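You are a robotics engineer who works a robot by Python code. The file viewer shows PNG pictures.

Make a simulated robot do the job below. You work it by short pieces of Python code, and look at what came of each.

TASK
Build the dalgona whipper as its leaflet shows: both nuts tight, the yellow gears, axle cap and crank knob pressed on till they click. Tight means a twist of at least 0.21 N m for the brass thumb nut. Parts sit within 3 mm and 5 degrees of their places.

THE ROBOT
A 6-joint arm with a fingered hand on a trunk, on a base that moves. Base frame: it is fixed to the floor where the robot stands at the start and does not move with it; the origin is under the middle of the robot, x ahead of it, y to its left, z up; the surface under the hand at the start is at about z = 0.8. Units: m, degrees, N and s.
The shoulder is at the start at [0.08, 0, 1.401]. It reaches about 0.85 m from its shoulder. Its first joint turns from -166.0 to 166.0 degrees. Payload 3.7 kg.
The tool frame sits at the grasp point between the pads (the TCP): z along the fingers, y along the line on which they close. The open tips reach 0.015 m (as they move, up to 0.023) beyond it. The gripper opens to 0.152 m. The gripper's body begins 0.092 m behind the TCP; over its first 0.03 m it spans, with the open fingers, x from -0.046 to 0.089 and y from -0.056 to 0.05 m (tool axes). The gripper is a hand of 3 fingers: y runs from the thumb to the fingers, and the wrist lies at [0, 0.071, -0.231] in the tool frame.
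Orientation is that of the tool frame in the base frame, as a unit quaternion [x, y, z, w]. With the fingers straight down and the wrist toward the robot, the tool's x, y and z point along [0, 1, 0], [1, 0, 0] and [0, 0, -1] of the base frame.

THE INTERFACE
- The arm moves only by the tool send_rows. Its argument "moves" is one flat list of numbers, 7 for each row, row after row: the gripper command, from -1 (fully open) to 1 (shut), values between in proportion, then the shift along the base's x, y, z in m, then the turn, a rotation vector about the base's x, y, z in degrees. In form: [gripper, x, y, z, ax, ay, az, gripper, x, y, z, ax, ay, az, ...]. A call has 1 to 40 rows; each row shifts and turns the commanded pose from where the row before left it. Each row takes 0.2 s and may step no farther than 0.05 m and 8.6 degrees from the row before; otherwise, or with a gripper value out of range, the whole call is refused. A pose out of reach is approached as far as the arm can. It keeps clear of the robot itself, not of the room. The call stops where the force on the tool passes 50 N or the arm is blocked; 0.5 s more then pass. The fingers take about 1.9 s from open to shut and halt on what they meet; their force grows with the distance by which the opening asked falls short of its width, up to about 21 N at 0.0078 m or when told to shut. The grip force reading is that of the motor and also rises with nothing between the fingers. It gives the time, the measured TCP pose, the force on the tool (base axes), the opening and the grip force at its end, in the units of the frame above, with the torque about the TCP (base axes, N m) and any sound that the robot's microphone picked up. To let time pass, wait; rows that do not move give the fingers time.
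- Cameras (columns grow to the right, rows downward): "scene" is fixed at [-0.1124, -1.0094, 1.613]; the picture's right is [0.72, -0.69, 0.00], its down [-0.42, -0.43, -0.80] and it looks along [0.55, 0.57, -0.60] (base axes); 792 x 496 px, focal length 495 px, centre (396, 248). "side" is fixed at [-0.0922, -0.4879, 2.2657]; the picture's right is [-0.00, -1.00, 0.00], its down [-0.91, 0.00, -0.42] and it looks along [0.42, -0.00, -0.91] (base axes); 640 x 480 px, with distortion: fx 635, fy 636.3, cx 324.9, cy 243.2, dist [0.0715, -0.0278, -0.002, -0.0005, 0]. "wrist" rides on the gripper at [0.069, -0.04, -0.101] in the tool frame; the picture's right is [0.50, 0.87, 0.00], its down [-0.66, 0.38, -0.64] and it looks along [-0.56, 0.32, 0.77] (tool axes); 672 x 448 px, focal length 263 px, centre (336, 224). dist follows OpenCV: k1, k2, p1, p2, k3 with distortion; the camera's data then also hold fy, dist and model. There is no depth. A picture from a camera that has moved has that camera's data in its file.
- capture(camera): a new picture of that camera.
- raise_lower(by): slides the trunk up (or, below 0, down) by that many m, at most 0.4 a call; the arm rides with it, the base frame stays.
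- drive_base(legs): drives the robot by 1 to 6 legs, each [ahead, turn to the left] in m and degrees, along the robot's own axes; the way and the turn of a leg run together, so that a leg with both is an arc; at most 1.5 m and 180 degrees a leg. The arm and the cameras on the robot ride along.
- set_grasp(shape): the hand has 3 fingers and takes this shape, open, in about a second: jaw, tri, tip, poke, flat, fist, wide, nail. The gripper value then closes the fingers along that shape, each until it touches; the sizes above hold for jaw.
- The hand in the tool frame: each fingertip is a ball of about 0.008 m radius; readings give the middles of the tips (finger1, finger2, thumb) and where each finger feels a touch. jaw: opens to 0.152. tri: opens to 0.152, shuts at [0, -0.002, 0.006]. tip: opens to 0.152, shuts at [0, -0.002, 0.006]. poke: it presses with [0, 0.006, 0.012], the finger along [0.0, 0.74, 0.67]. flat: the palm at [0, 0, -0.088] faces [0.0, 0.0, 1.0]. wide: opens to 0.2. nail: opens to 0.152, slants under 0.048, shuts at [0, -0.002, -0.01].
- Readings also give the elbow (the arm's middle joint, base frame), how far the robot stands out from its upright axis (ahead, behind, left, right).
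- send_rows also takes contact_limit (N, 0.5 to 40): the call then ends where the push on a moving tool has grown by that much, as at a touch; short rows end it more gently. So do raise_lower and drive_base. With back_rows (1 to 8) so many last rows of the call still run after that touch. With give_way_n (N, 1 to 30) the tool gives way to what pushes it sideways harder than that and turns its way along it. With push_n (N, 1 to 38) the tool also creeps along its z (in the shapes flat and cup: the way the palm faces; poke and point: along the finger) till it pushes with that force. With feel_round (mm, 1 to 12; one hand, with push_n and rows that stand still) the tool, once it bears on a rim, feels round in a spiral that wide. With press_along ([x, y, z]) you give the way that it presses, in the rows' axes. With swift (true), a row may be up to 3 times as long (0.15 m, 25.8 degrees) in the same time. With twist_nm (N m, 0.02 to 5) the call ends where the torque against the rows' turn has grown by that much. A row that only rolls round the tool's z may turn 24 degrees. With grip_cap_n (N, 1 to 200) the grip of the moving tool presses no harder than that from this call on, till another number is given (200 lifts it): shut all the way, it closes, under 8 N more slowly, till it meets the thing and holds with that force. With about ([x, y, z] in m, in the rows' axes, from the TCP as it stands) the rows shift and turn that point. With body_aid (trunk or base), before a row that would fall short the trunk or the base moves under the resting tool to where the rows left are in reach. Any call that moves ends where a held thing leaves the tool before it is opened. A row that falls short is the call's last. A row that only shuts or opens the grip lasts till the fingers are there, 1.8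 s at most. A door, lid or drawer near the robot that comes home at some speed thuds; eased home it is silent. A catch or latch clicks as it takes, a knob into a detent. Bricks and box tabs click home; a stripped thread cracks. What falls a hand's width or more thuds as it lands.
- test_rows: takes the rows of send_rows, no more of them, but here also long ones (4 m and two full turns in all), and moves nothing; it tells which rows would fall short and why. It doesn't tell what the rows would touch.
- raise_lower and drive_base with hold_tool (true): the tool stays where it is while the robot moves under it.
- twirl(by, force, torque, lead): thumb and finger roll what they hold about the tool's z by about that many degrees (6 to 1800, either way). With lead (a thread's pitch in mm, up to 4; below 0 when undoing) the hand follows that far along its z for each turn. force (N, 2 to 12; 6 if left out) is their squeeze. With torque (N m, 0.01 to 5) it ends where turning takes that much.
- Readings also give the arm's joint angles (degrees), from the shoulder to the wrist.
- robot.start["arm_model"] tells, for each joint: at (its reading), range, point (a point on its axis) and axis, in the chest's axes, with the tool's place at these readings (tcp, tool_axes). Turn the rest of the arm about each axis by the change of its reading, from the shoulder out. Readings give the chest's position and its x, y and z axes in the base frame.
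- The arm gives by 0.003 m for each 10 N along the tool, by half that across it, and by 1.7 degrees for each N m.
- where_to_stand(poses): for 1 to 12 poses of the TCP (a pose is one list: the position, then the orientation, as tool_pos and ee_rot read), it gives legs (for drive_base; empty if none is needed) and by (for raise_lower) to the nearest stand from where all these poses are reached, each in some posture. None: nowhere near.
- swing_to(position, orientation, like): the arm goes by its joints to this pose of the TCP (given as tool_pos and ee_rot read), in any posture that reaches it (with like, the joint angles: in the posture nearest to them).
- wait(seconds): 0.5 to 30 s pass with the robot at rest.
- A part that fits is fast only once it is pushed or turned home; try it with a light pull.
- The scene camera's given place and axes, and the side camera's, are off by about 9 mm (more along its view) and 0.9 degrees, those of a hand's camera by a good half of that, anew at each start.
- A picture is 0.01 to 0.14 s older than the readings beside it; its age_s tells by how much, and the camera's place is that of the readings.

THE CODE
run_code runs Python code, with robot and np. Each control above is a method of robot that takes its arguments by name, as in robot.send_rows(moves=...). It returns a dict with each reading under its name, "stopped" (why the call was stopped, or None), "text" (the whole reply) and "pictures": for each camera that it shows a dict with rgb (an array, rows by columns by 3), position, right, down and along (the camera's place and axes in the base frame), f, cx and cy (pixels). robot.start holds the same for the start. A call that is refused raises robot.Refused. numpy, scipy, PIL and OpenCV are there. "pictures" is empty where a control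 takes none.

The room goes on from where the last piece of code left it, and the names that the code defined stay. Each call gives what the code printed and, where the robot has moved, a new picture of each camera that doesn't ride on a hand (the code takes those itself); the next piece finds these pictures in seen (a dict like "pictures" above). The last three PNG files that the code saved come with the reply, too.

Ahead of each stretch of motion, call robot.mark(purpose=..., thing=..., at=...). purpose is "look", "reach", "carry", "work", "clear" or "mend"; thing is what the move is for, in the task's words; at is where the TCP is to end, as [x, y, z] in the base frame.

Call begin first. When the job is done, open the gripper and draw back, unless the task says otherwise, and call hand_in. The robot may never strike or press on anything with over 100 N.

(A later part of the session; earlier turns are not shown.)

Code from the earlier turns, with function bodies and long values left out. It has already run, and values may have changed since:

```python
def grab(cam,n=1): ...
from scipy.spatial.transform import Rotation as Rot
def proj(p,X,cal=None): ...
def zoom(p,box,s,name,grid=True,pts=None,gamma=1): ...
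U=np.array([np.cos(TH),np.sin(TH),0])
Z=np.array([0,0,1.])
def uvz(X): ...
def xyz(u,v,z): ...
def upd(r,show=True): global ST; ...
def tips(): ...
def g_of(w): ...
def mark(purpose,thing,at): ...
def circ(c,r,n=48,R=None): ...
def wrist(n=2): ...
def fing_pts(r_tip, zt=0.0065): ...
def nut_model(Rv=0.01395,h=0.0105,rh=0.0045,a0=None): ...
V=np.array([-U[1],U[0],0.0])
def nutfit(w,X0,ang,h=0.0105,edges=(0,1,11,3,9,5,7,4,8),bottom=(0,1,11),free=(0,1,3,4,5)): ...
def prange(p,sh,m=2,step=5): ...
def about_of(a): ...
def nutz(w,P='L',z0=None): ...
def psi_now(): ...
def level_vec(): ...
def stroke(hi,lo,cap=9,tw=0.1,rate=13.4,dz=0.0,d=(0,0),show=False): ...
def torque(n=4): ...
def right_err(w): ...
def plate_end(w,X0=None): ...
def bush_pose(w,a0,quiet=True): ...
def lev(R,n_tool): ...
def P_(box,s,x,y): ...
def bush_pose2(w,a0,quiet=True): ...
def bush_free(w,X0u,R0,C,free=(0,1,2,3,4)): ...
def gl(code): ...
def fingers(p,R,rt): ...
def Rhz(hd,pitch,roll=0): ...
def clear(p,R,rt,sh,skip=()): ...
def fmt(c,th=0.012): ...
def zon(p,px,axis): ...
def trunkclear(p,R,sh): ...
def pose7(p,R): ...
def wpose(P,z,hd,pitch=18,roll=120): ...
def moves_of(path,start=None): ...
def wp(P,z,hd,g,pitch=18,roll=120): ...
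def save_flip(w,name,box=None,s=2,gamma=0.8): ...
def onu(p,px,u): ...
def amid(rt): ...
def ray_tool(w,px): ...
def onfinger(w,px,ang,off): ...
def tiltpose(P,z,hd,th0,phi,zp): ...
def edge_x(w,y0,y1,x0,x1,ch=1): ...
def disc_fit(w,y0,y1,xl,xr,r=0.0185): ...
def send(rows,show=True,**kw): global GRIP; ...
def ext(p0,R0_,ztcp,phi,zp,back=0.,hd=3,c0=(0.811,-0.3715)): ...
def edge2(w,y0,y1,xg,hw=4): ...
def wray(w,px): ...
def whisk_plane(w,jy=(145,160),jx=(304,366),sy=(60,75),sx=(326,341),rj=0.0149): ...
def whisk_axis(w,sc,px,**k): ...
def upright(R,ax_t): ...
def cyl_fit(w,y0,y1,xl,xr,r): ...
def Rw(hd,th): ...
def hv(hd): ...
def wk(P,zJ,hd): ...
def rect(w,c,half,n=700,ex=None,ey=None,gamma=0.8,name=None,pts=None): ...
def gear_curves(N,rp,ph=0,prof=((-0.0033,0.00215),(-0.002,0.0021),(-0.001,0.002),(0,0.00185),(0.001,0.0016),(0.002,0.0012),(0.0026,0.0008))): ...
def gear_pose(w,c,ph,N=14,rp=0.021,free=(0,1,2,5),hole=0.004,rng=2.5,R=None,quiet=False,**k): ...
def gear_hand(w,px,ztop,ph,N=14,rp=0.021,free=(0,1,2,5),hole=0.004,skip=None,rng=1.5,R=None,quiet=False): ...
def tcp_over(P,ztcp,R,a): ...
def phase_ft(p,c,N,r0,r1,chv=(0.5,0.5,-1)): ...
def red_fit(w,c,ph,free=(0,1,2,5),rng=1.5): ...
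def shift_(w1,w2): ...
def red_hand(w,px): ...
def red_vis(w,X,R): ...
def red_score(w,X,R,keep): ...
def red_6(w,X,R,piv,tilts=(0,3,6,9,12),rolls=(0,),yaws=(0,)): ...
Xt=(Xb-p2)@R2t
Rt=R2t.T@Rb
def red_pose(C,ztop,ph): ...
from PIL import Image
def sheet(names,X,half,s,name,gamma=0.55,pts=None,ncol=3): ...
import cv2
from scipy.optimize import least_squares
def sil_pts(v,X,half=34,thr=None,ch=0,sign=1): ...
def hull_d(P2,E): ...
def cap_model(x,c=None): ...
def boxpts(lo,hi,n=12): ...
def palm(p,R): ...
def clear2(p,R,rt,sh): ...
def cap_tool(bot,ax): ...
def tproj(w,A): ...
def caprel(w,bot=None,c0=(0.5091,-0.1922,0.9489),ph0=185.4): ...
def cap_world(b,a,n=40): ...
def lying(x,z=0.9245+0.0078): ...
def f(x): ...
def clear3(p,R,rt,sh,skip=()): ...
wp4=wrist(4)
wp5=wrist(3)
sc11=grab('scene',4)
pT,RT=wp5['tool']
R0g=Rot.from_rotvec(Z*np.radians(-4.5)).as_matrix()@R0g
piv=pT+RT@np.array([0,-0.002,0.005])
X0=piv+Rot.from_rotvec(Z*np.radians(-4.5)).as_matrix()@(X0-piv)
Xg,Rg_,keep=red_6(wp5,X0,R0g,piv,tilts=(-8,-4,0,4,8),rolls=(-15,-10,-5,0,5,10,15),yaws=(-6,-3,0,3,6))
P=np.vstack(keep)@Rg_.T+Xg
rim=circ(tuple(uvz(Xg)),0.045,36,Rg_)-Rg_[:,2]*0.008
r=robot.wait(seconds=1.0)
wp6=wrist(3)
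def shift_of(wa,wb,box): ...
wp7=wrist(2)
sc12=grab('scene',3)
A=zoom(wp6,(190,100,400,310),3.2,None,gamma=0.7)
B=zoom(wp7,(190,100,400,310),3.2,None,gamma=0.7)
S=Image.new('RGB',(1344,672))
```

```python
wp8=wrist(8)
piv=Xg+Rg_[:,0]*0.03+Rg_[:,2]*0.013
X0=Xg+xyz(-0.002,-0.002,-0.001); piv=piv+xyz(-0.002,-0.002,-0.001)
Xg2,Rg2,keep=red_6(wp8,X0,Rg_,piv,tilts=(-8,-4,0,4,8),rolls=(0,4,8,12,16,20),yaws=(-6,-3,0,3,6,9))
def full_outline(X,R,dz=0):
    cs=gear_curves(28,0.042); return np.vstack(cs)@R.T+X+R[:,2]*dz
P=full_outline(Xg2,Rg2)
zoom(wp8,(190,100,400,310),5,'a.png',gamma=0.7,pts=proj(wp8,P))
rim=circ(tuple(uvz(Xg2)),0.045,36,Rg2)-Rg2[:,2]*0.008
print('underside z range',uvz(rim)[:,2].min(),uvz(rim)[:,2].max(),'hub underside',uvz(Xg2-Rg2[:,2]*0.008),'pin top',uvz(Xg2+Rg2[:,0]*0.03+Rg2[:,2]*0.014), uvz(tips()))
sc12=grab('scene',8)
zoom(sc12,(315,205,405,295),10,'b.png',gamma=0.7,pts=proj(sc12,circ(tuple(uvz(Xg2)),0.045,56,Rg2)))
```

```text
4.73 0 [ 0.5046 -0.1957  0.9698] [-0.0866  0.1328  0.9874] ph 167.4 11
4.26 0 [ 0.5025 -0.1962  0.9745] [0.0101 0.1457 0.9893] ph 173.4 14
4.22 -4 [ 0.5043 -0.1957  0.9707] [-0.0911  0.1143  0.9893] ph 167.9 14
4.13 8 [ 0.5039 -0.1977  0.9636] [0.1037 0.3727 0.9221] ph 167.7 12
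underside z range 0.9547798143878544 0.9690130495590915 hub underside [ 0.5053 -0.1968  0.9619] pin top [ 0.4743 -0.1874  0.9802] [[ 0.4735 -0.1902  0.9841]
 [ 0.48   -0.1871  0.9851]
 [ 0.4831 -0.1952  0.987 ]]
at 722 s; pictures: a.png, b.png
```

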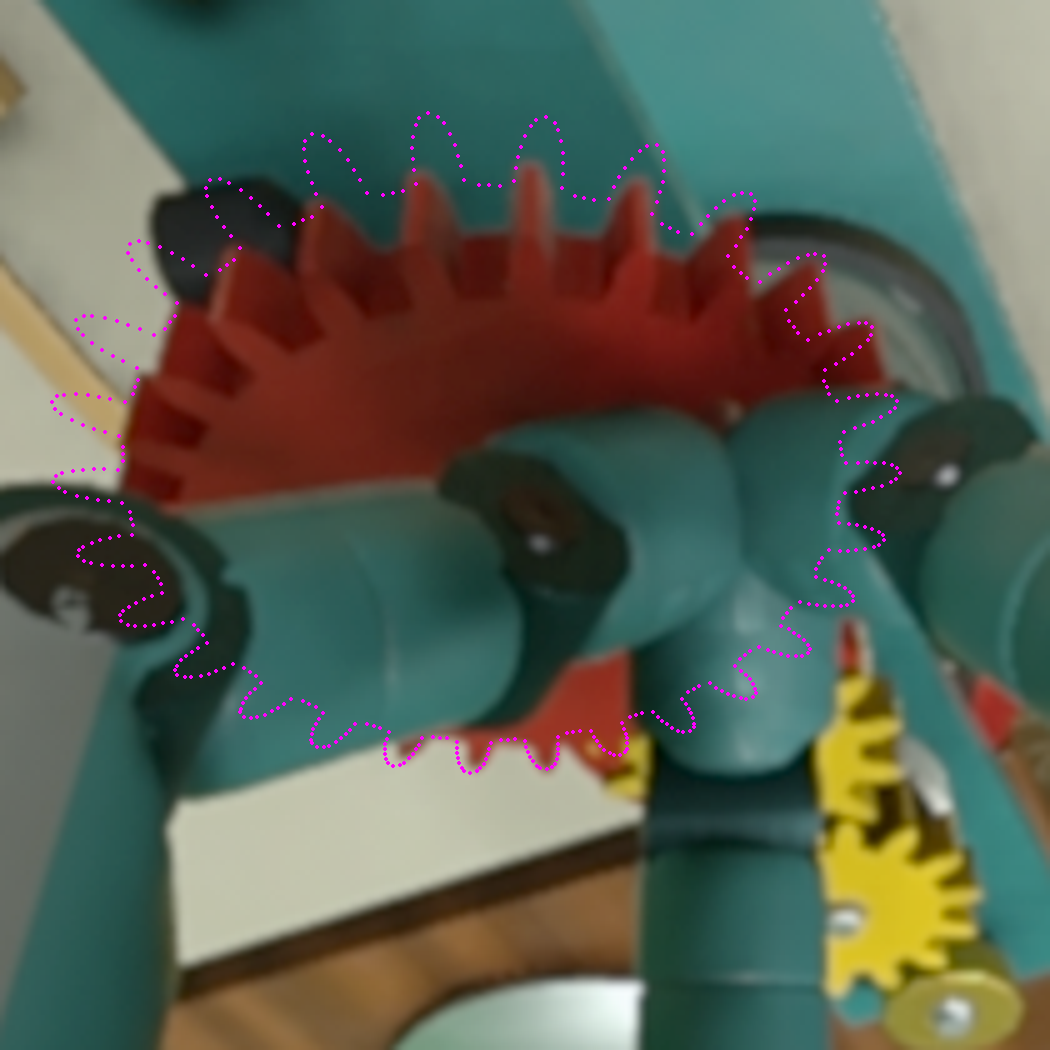

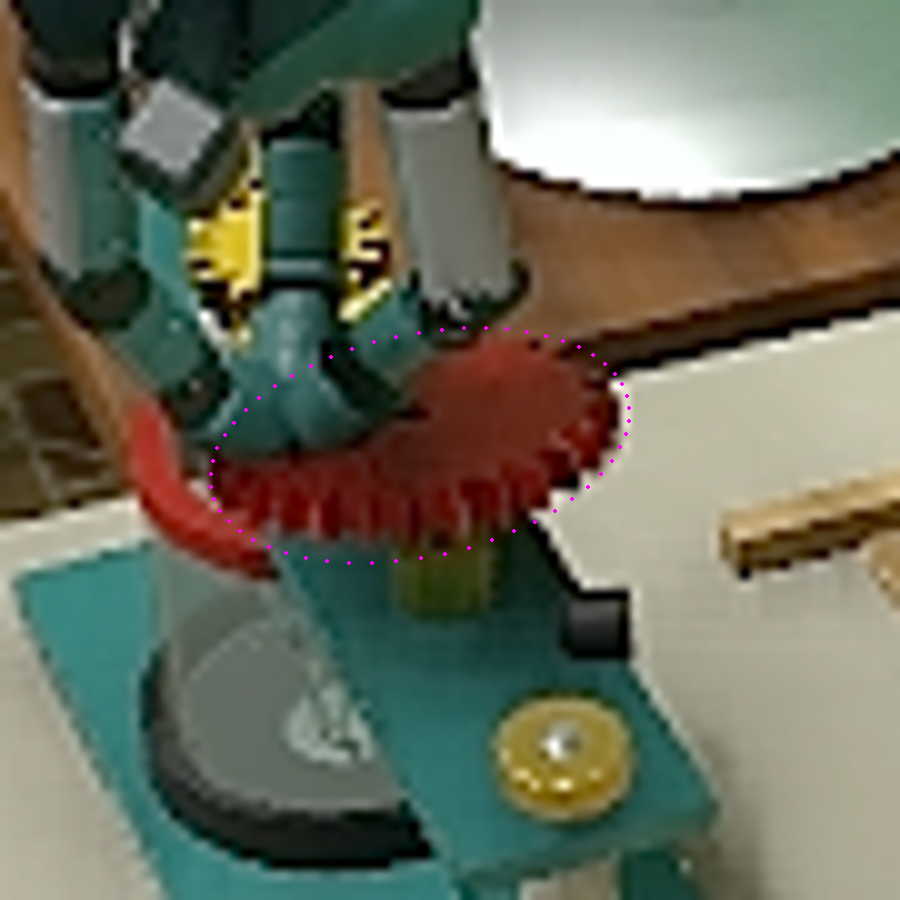

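```python
zz=lambda L:np.array(L,float)/5+np.array([190,100])-.5
near_b=zz([(143,378),(180,308),(238,249),(322,201),(420,173),(531,162),(641,180),(740,215),(817,264),(867,322)])
far_t=zz([(400,760),(472,770),(543,765)])
cs=np.vstack(gear_curves(28,0.042)); rtip=np.linalg.norm(cs[:,:2],axis=1).max(); i0=np.linalg.norm(cs[:,:2],axis=1).argmax(); print(rtip,np.degrees(np.arctan2(cs[i0,1],cs[i0,0]))%(360/28))
def tooth(k,dz): a=k*2*np.pi/28; return np.c_[rtip*np.cos(a),rtip*np.sin(a),dz+0*a]
res=[]
for sgn in (1,-1):
  for k0 in range(28):
    for kf in range(28):
        kn=k0+sgn*np.arange(10); kk=kf-sgn*np.arange(3)
        A=np.vstack([tooth(kn,-0.008),tooth(kk,0)]); B=np.vstack([near_b,far_t])
        e0=np.abs(proj(wp8,A@Rg_.T+Xg)-B).mean()
        if e0>22: continue
        def f(x):
            R=Rot.from_rotvec(x[3:]).as_matrix()@Rg_; return (proj(wp8,A@R.T+Xg+x[:3])-B).ravel()
        s=least_squares(f,np.zeros(6),x_scale=[.001]*3+[.02]*3); R=Rot.from_rotvec(s.x[3:]).as_matrix()@Rg_; X=Xg+s.x[:3]
        res.append((np.sqrt((s.fun**2).mean()),k0,kf,X,R))
res.sort(key=lambda a:a[0])
for e,k0,kf,X,R in res[:8]: print(round(e,2),k0,kf,uvz(X),uvz(R[:,2]),'ph %.1f'%(np.degrees(np.arctan2(R[:,0]@V,R[:,0]@U))%360),'pin top',uvz(X+R[:,0]*0.03+R[:,2]*0.014))
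e,k0,kf,X,R=res[0]
zoom(wp8,(190,100,400,310),5,'a.png',gamma=0.7,pts=proj(wp8,full_outline(X,R)))
zoom(sc12,(315,205,405,295),10,'b.png',gamma=0.7,pts=proj(sc12,circ(tuple(uvz(X)),0.045,56,R)))
```

```text
0.045000000000000005 0.0
0.47 10 17 [ 0.505  -0.1873  0.9675] [-0.0038  0.2057  0.9786] ph 173.8 pin top [ 0.4751 -0.1812  0.9805]
0.47 8 15 [ 0.505  -0.1873  0.9675] [-0.0038  0.2057  0.9786] ph 199.0 pin top [ 0.4766 -0.1942  0.9832]
0.47 11 18 [ 0.505  -0.1873  0.9675] [-0.0038  0.2057  0.9786] ph 161.2 pin top [ 0.4766 -0.1748  0.9791]
0.47 9 16 [ 0.505  -0.1873  0.9675] [-0.0038  0.2057  0.9786] ph 186.4 pin top [ 0.4751 -0.1878  0.9818]
2.42 11 19 [ 0.5079 -0.1883  0.9664] [-0.0986  0.275   0.9564] ph 156.2 pin top [ 0.4797 -0.1726  0.9736]
2.42 8 16 [ 0.5079 -0.1883  0.9664] [-0.0986  0.275   0.9564] ph 193.7 pin top [ 0.4774 -0.1916  0.9788]
2.42 9 17 [ 0.5079 -0.1883  0.9664] [-0.0986  0.275   0.9564] ph 181.4 pin top [ 0.4767 -0.1852  0.9769]
2.42 10 18 [ 0.5079 -0.1883  0.9664] [-0.0986  0.275   0.9564] ph 168.9 pin top [ 0.4774 -0.1787  0.9751]
at 722 s; pictures: a.png, b.png
```

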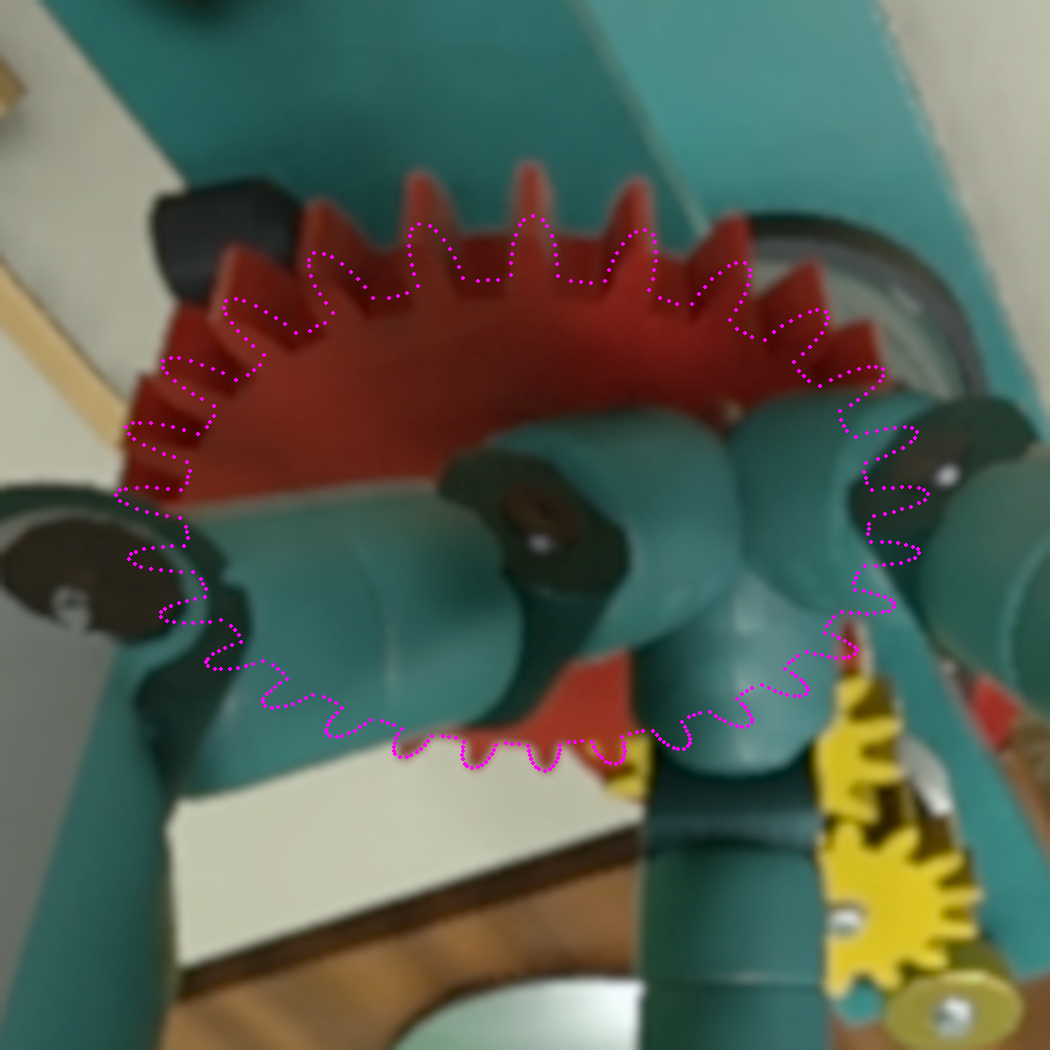

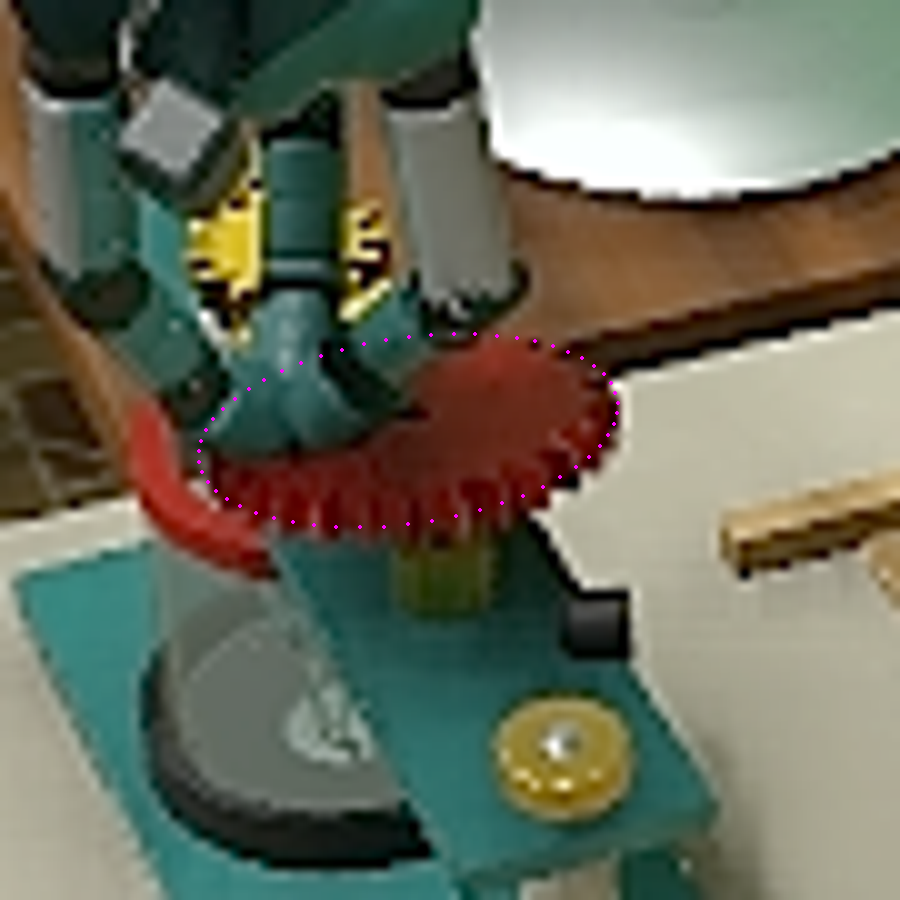

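```python
zoom(wp8,(200,120,330,220),10,'a.png',gamma=0.6)
zoom(wp8,(290,120,390,270),8,'b.png',gamma=0.6)
zoom(wp8,(255,230,335,270),14,'c.png',gamma=0.6)
```

```text
at 722 s; pictures: a.png, b.png, c.png
```

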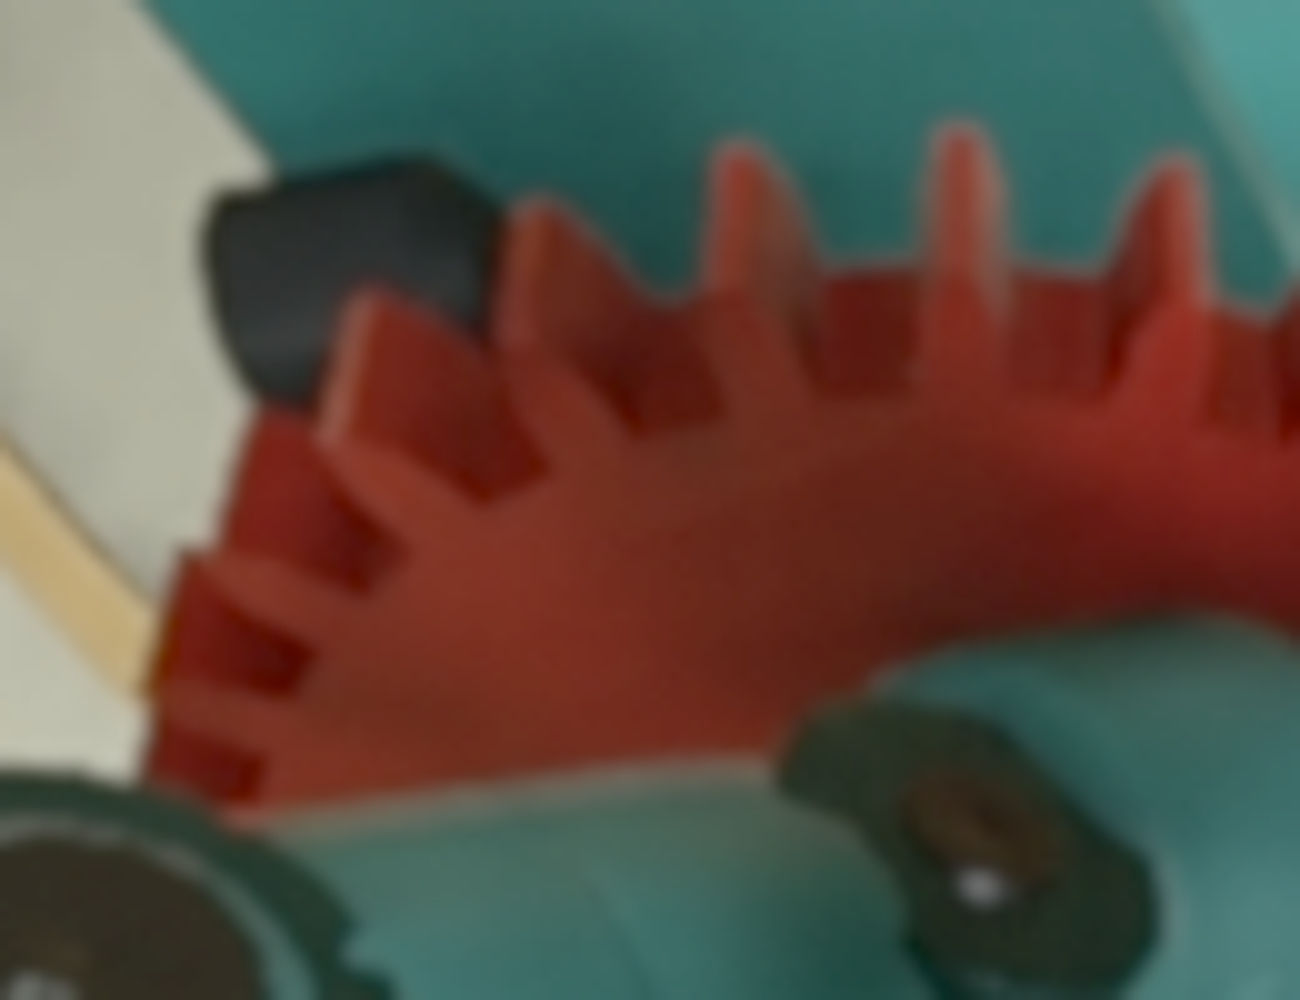

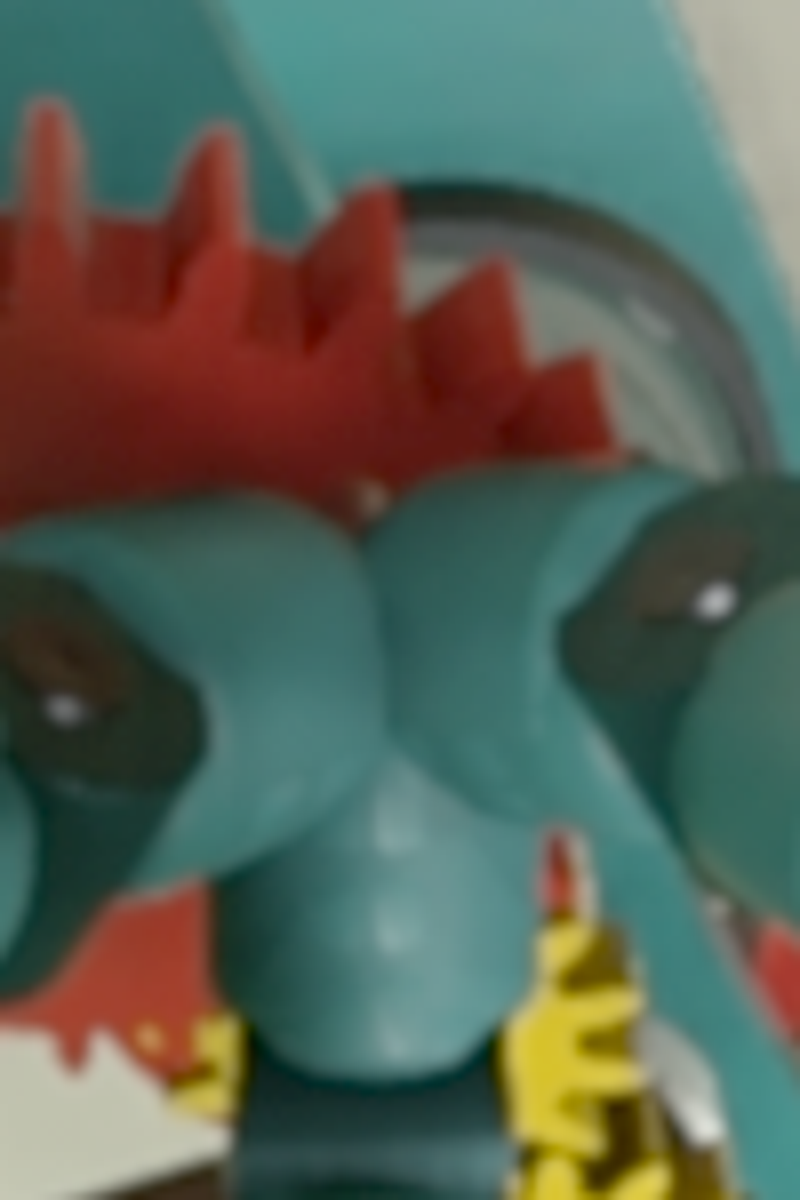

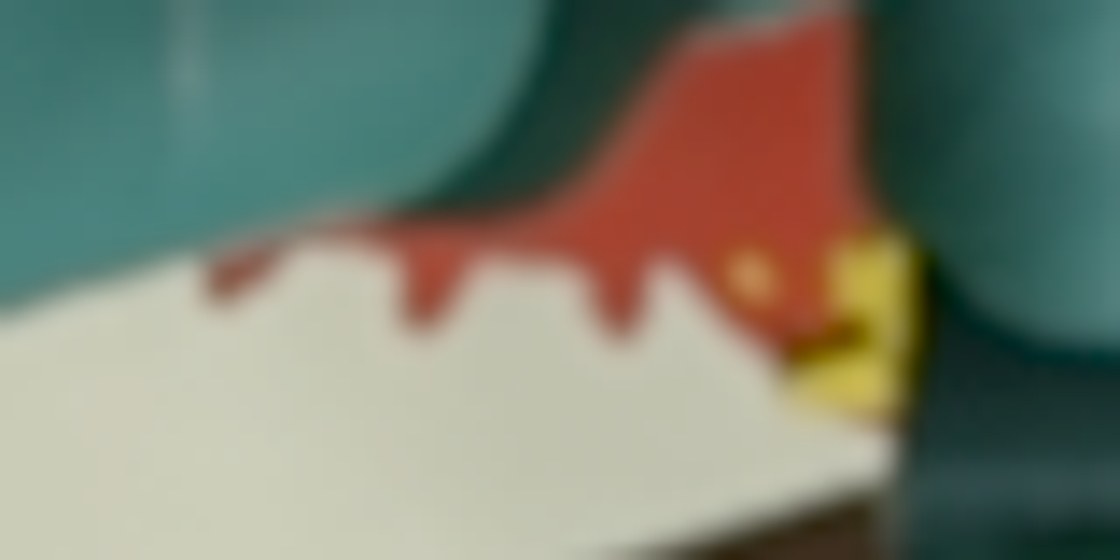

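```python
za=lambda L:np.array(L,float)/10+np.array([200,120])-.5
zb=lambda L:np.array(L,float)/8+np.array([290,120])-.5
zc_=lambda L:np.array(L,float)/14+np.array([255,230])-.5
# index 0..9 as before
Bb=np.vstack([za([(185,553),(256,416),(370,287),(536,197),(738,138),(958,120),(1178,150)]),zb([(380,181),(500,255),(588,350)])])
Bt=za([(155,700),(203,565),(325,435),(503,345),(725,290),(958,278),(1190,310)])
Bf=zc_([(215,300),(422,333),(622,347)])
kn=8+np.arange(10); 
res=[]
for sgn in (1,-1):
    kn=8+sgn*np.arange(10); kk=15-sgn*np.arange(3)
    def f(x):
        A=np.vstack([tooth(kn,-x[6]),tooth(kn[:7],0),tooth(kk,0)]); R=Rot.from_rotvec(x[3:6]).as_matrix()@res0[4]
        return (proj(wp8,A@R.T+res0[3]+x[:3])-np.vstack([Bb,Bt,Bf])).ravel()
    res0=(e,8,15,X,Rot.from_rotvec(R[:,2]*np.radians(2*360/28)).as_matrix()@R)
    s=least_squares(f,np.r_[np.zeros(6),0.008],x_scale=[.001]*3+[.02]*3+[.001]); R2=Rot.from_rotvec(s.x[3:6]).as_matrix()@res0[4]; X2=res0[3]+s.x[:3]
    res.append((np.sqrt((s.fun**2).mean()),X2,R2,s.x[6]))
res.sort(key=lambda a:a[0]); e2,X2,R2,th=res[0]
print(e2,uvz(X2),uvz(R2[:,2]),'th',th,'ph %.1f'%(np.degrees(np.arctan2(R2[:,0]@V,R2[:,0]@U))%360))
print('hub under',uvz(X2-R2[:,2]*th)); rim=circ(tuple(uvz(X2)),0.045,56,R2)-R2[:,2]*th; i=uvz(rim)[:,2].argmin(); print('lowest',uvz(rim[i]))
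for k in (-1,0,1):
    Rk=Rot.from_rotvec(R2[:,2]*np.radians(k*360/28)).as_matrix()@R2; b=X2+Rk[:,0]*0.03
    print(k,'pin base',uvz(b),'top',uvz(b+Rk[:,2]*0.014),proj(wp8,np.array([b]))[0], 'seen',zb([(368,497)])[0])
print(uvz(tips()))
zoom(wp8,(190,100,400,310),5,'a.png',gamma=0.7,pts=proj(wp8,full_outline(X2,R2)))
zoom(sc12,(315,205,405,295),10,'b.png',gamma=0.7,pts=proj(sc12,circ(tuple(uvz(X2)),0.045,56,R2)))
```

```text
0.5924912072259559 [ 0.5048 -0.1871  0.9697] [0.023  0.229  0.9732] th 0.011008089655256398 ph 199.2
hub under [ 0.5046 -0.1896  0.959 ]
lowest [ 0.509  -0.146   0.9486]
-1 pin base [ 0.475  -0.1905  0.9712] top [ 0.4754 -0.1873  0.9849] [341.8889 190.1072] seen [335.5   181.625]
0 pin base [ 0.4766 -0.1969  0.9727] top [ 0.4769 -0.1937  0.9863] [333.6617 183.4548] seen [335.5   181.625]
1 pin base [ 0.4796 -0.2028  0.974 ] top [ 0.4799 -0.1996  0.9876] [322.858  178.1228] seen [335.5   181.625]
[[ 0.4735 -0.1902  0.9841]
 [ 0.48   -0.1871  0.9851]
 [ 0.4831 -0.1952  0.987 ]]
at 722 s; pictures: a.png, b.png
```

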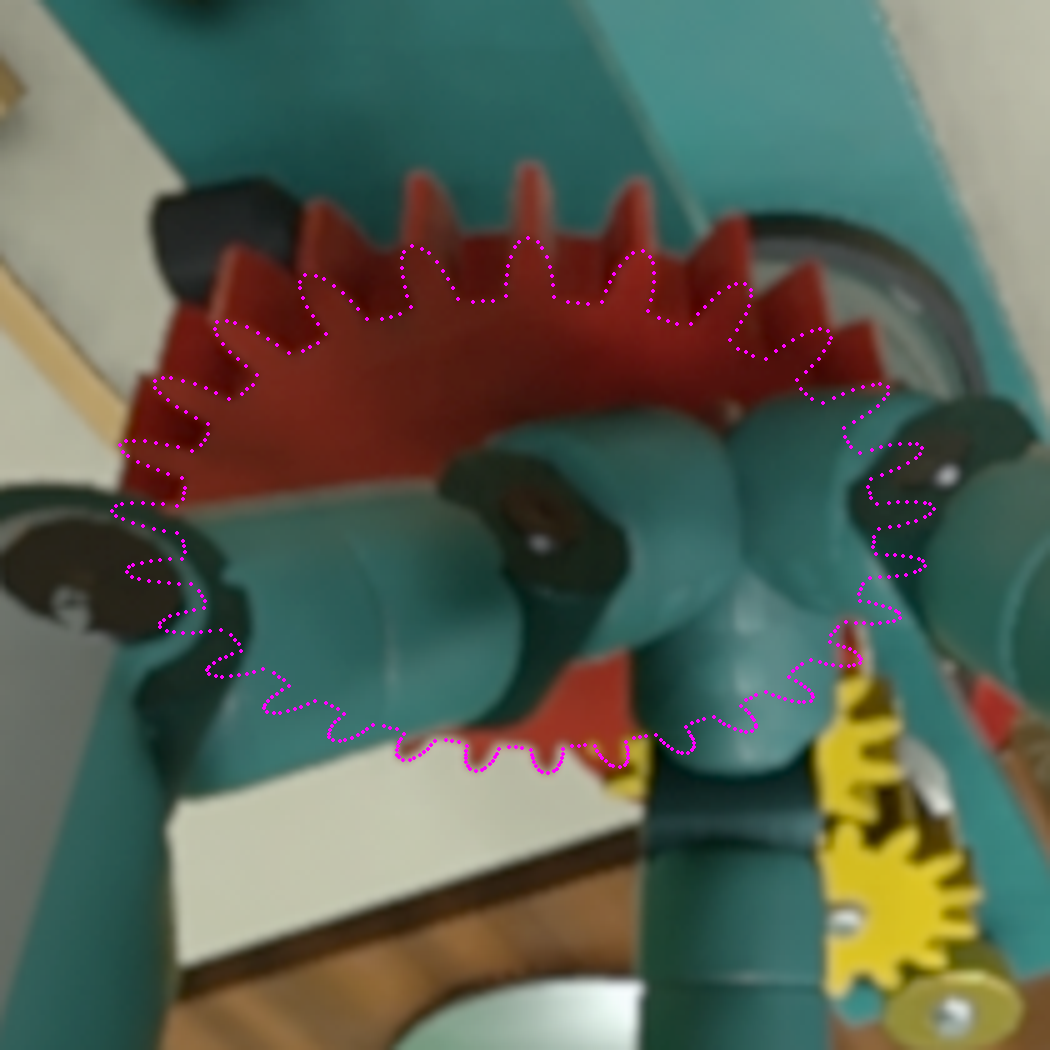

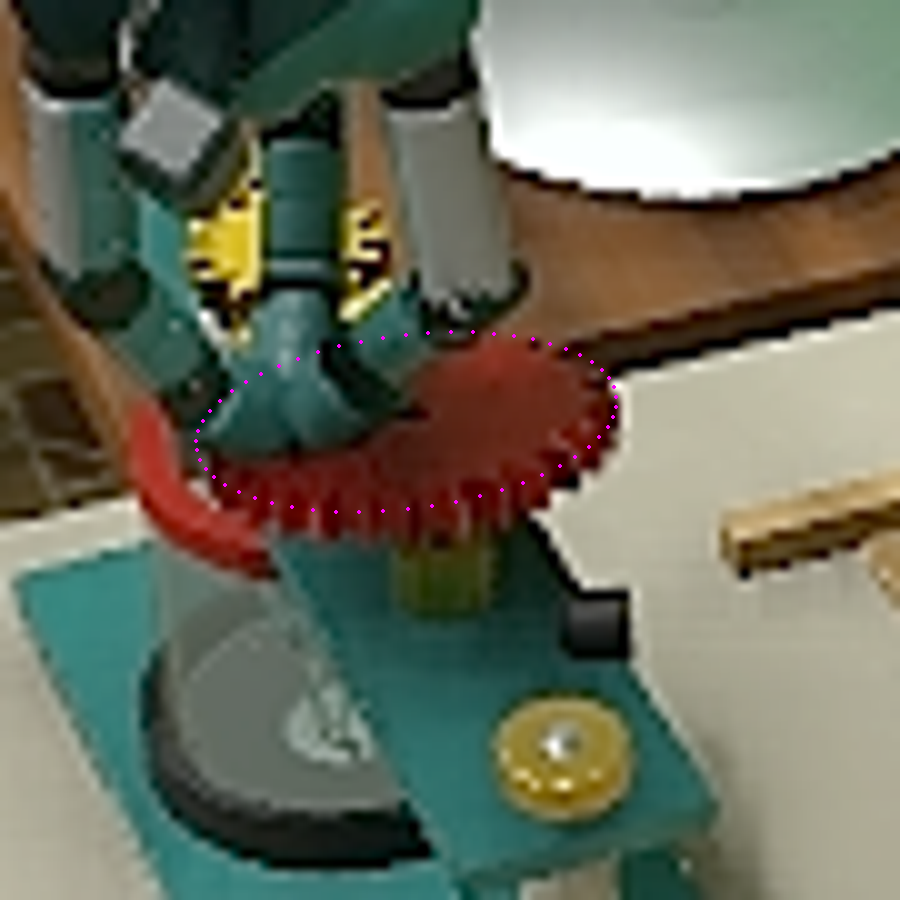

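```python
mark('mend','red gear',(0.484,-0.192,0.98))
r=send([(g_of(0.0092),(0,0,0))])
wp9=wrist(6); sc13=grab('scene',4)
zoom(wp9,(190,100,400,310),5,'a.png',gamma=0.7,pts=proj(wp9,full_outline(X2,R2)))
zoom(sc13,(315,205,405,295),10,'b.png',gamma=0.7,pts=proj(sc12,circ(tuple(uvz(X2)),0.045,56,R2)))
print(uvz(tips()))
```

```text
t 723.2 stop None | uvz [ 0.4801 -0.1895  0.9896] psi 123.2 zaxis [-0.001  0.011 -1.   ] F [-0.8 -0.4  0.6] T [-0.004  0.009 -0.01 ] w 0.0092 gf 0.0 q [-81.6, -4.9, 0.0, 122.4, -42.6, -109.6, -109.4] ch 1.473
    mean force: [-0.04, 0.01, -0.02]
    fingertips: [[0.0094, 0.0053, 0.0057], [-0.0064, 0.004, 0.0039], [0.0003, -0.0103, 0.0044]]
    joints allow a turn about the tool's z of: [0.0, -60.0]
[[ 0.4681 -0.1904  0.9837]
 [ 0.4821 -0.1829  0.9855]
 [ 0.4843 -0.1985  0.9849]]
at 724 s; pictures: scene, side, a.png, b.png
```

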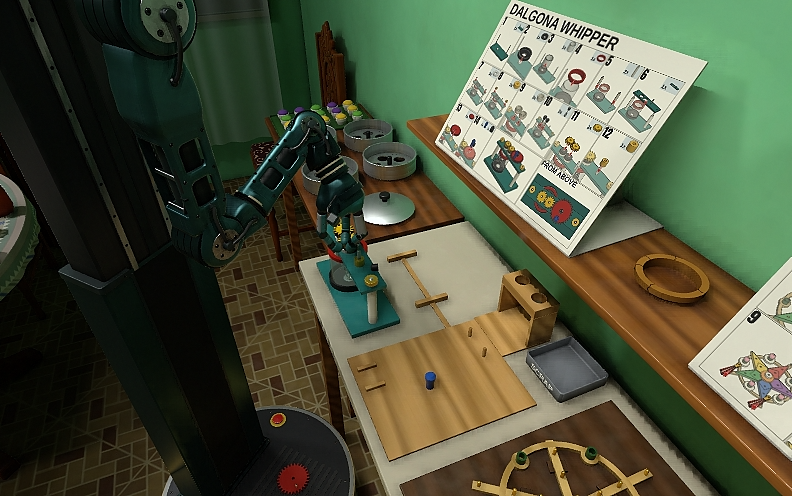

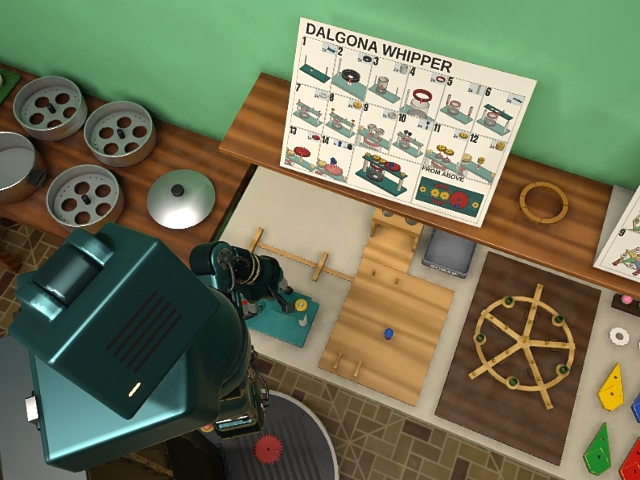

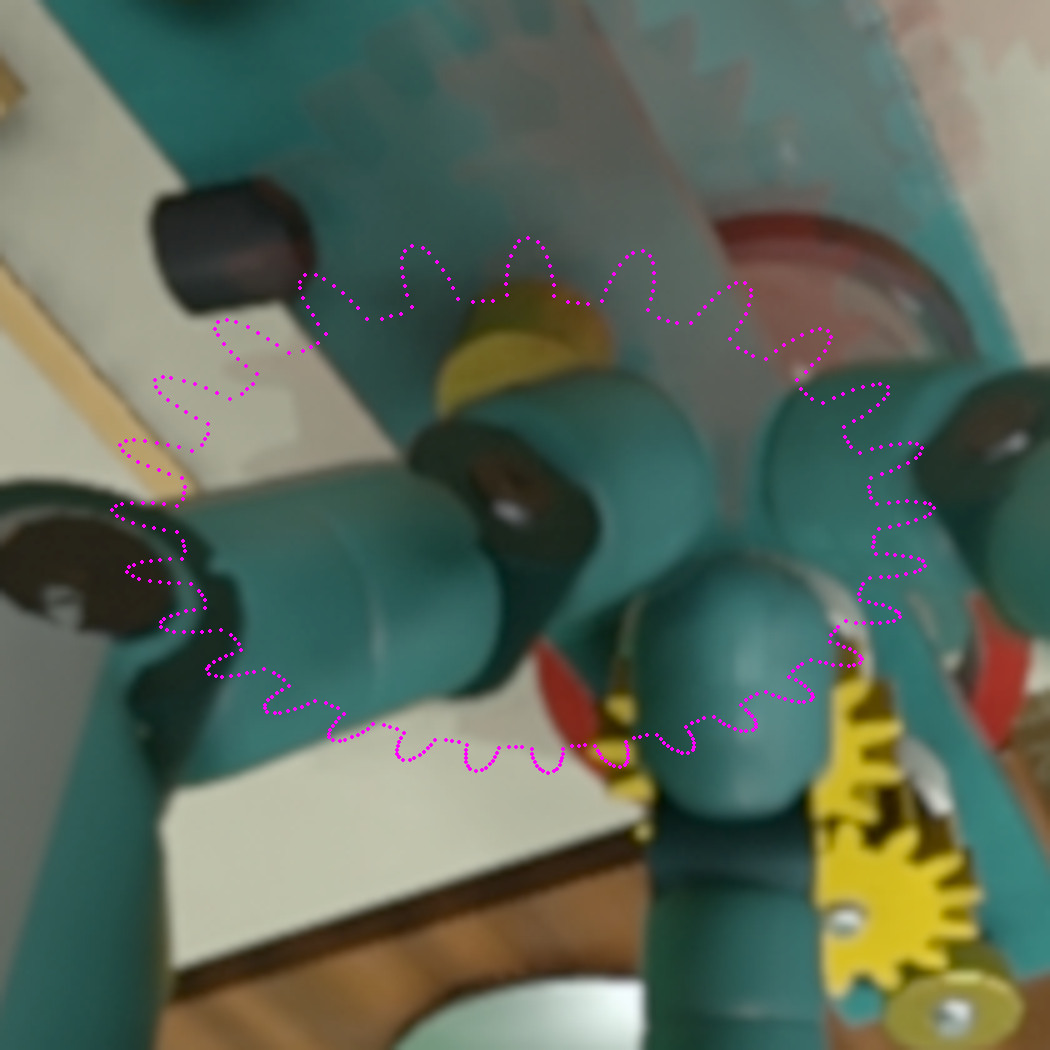

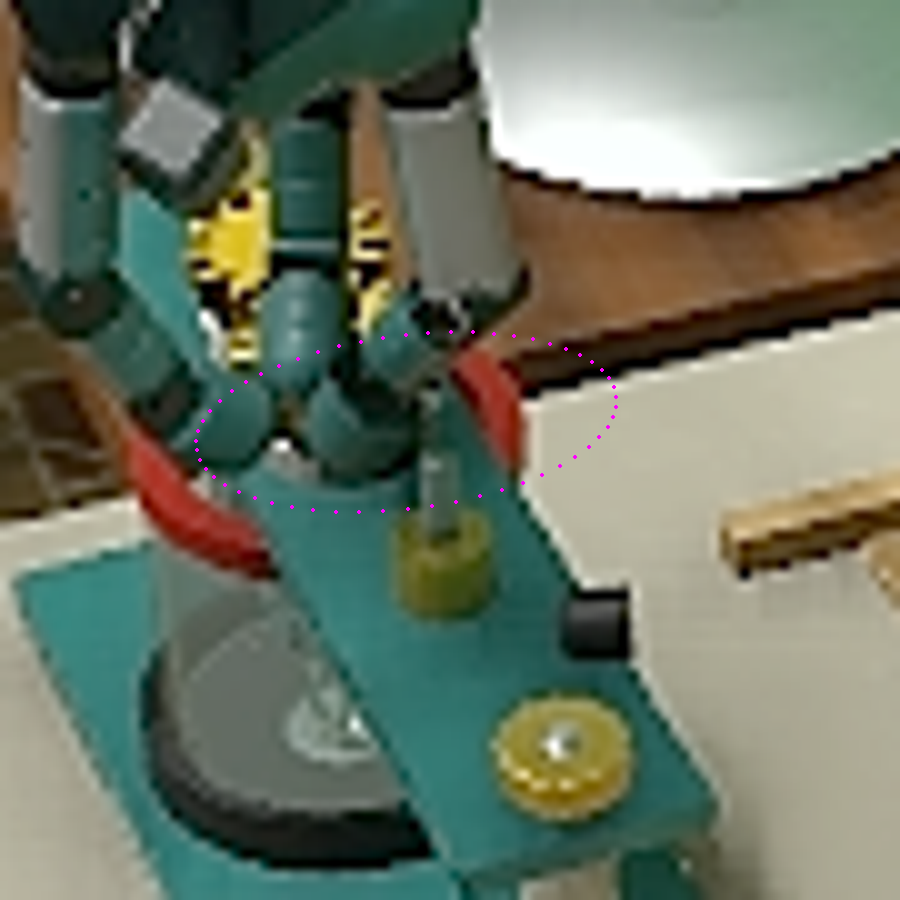

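```python
sc14=grab('scene',10); sd14=grab('side',10); wp10=wrist(6)
zoom(sc14,(245,400,365,496),10,'a.png',gamma=0.6)
zoom(sd14,(200,380,345,480),9,'b.png',gamma=0.6)
Image.fromarray(wp10['rgb']).resize((1344,896),Image.LANCZOS).save('w.png')
print(robot.start['text'][:3000])
```

```text
t: 0.0
tool_pos: [0.4798, -0.3596, 1.0585]
ee_rot: [0.708, 0.706, -0.001, -0.001]
contact_force: [-0.6, 0.4, -0.1]
ft_torque: [0.0, 0.02, 0.01]
grip_width: 0.1517
grip_force: 0.0
shape: jaw
fingertips: [[0.0723, 0.0418, 0.0057], [-0.0723, 0.0416, 0.0063], [-0.0001, -0.0838, 0.0055]]
joint angles: [37.4, 78.4, 0.0, 2.3, -25.0, -112.5, -40.4]
elbow: [0.3525, -0.2059, 1.366]
trunk travel left (down, up): [-0.761, 0.079]
robot x, y, heading: [-0.0011, 0.0012, 0.0]
stands out: [0.614, 0.268, 0.304, 0.446]
chest position: [-0.0002, -0.0002, 1.4006]
chest axes: [[1.0, 0.0, 0.0], [0.0, 1.0, 0.0001], [0.0, -0.0001, 1.0]]
at 724 s; pictures: a.png, b.png, w.png
```

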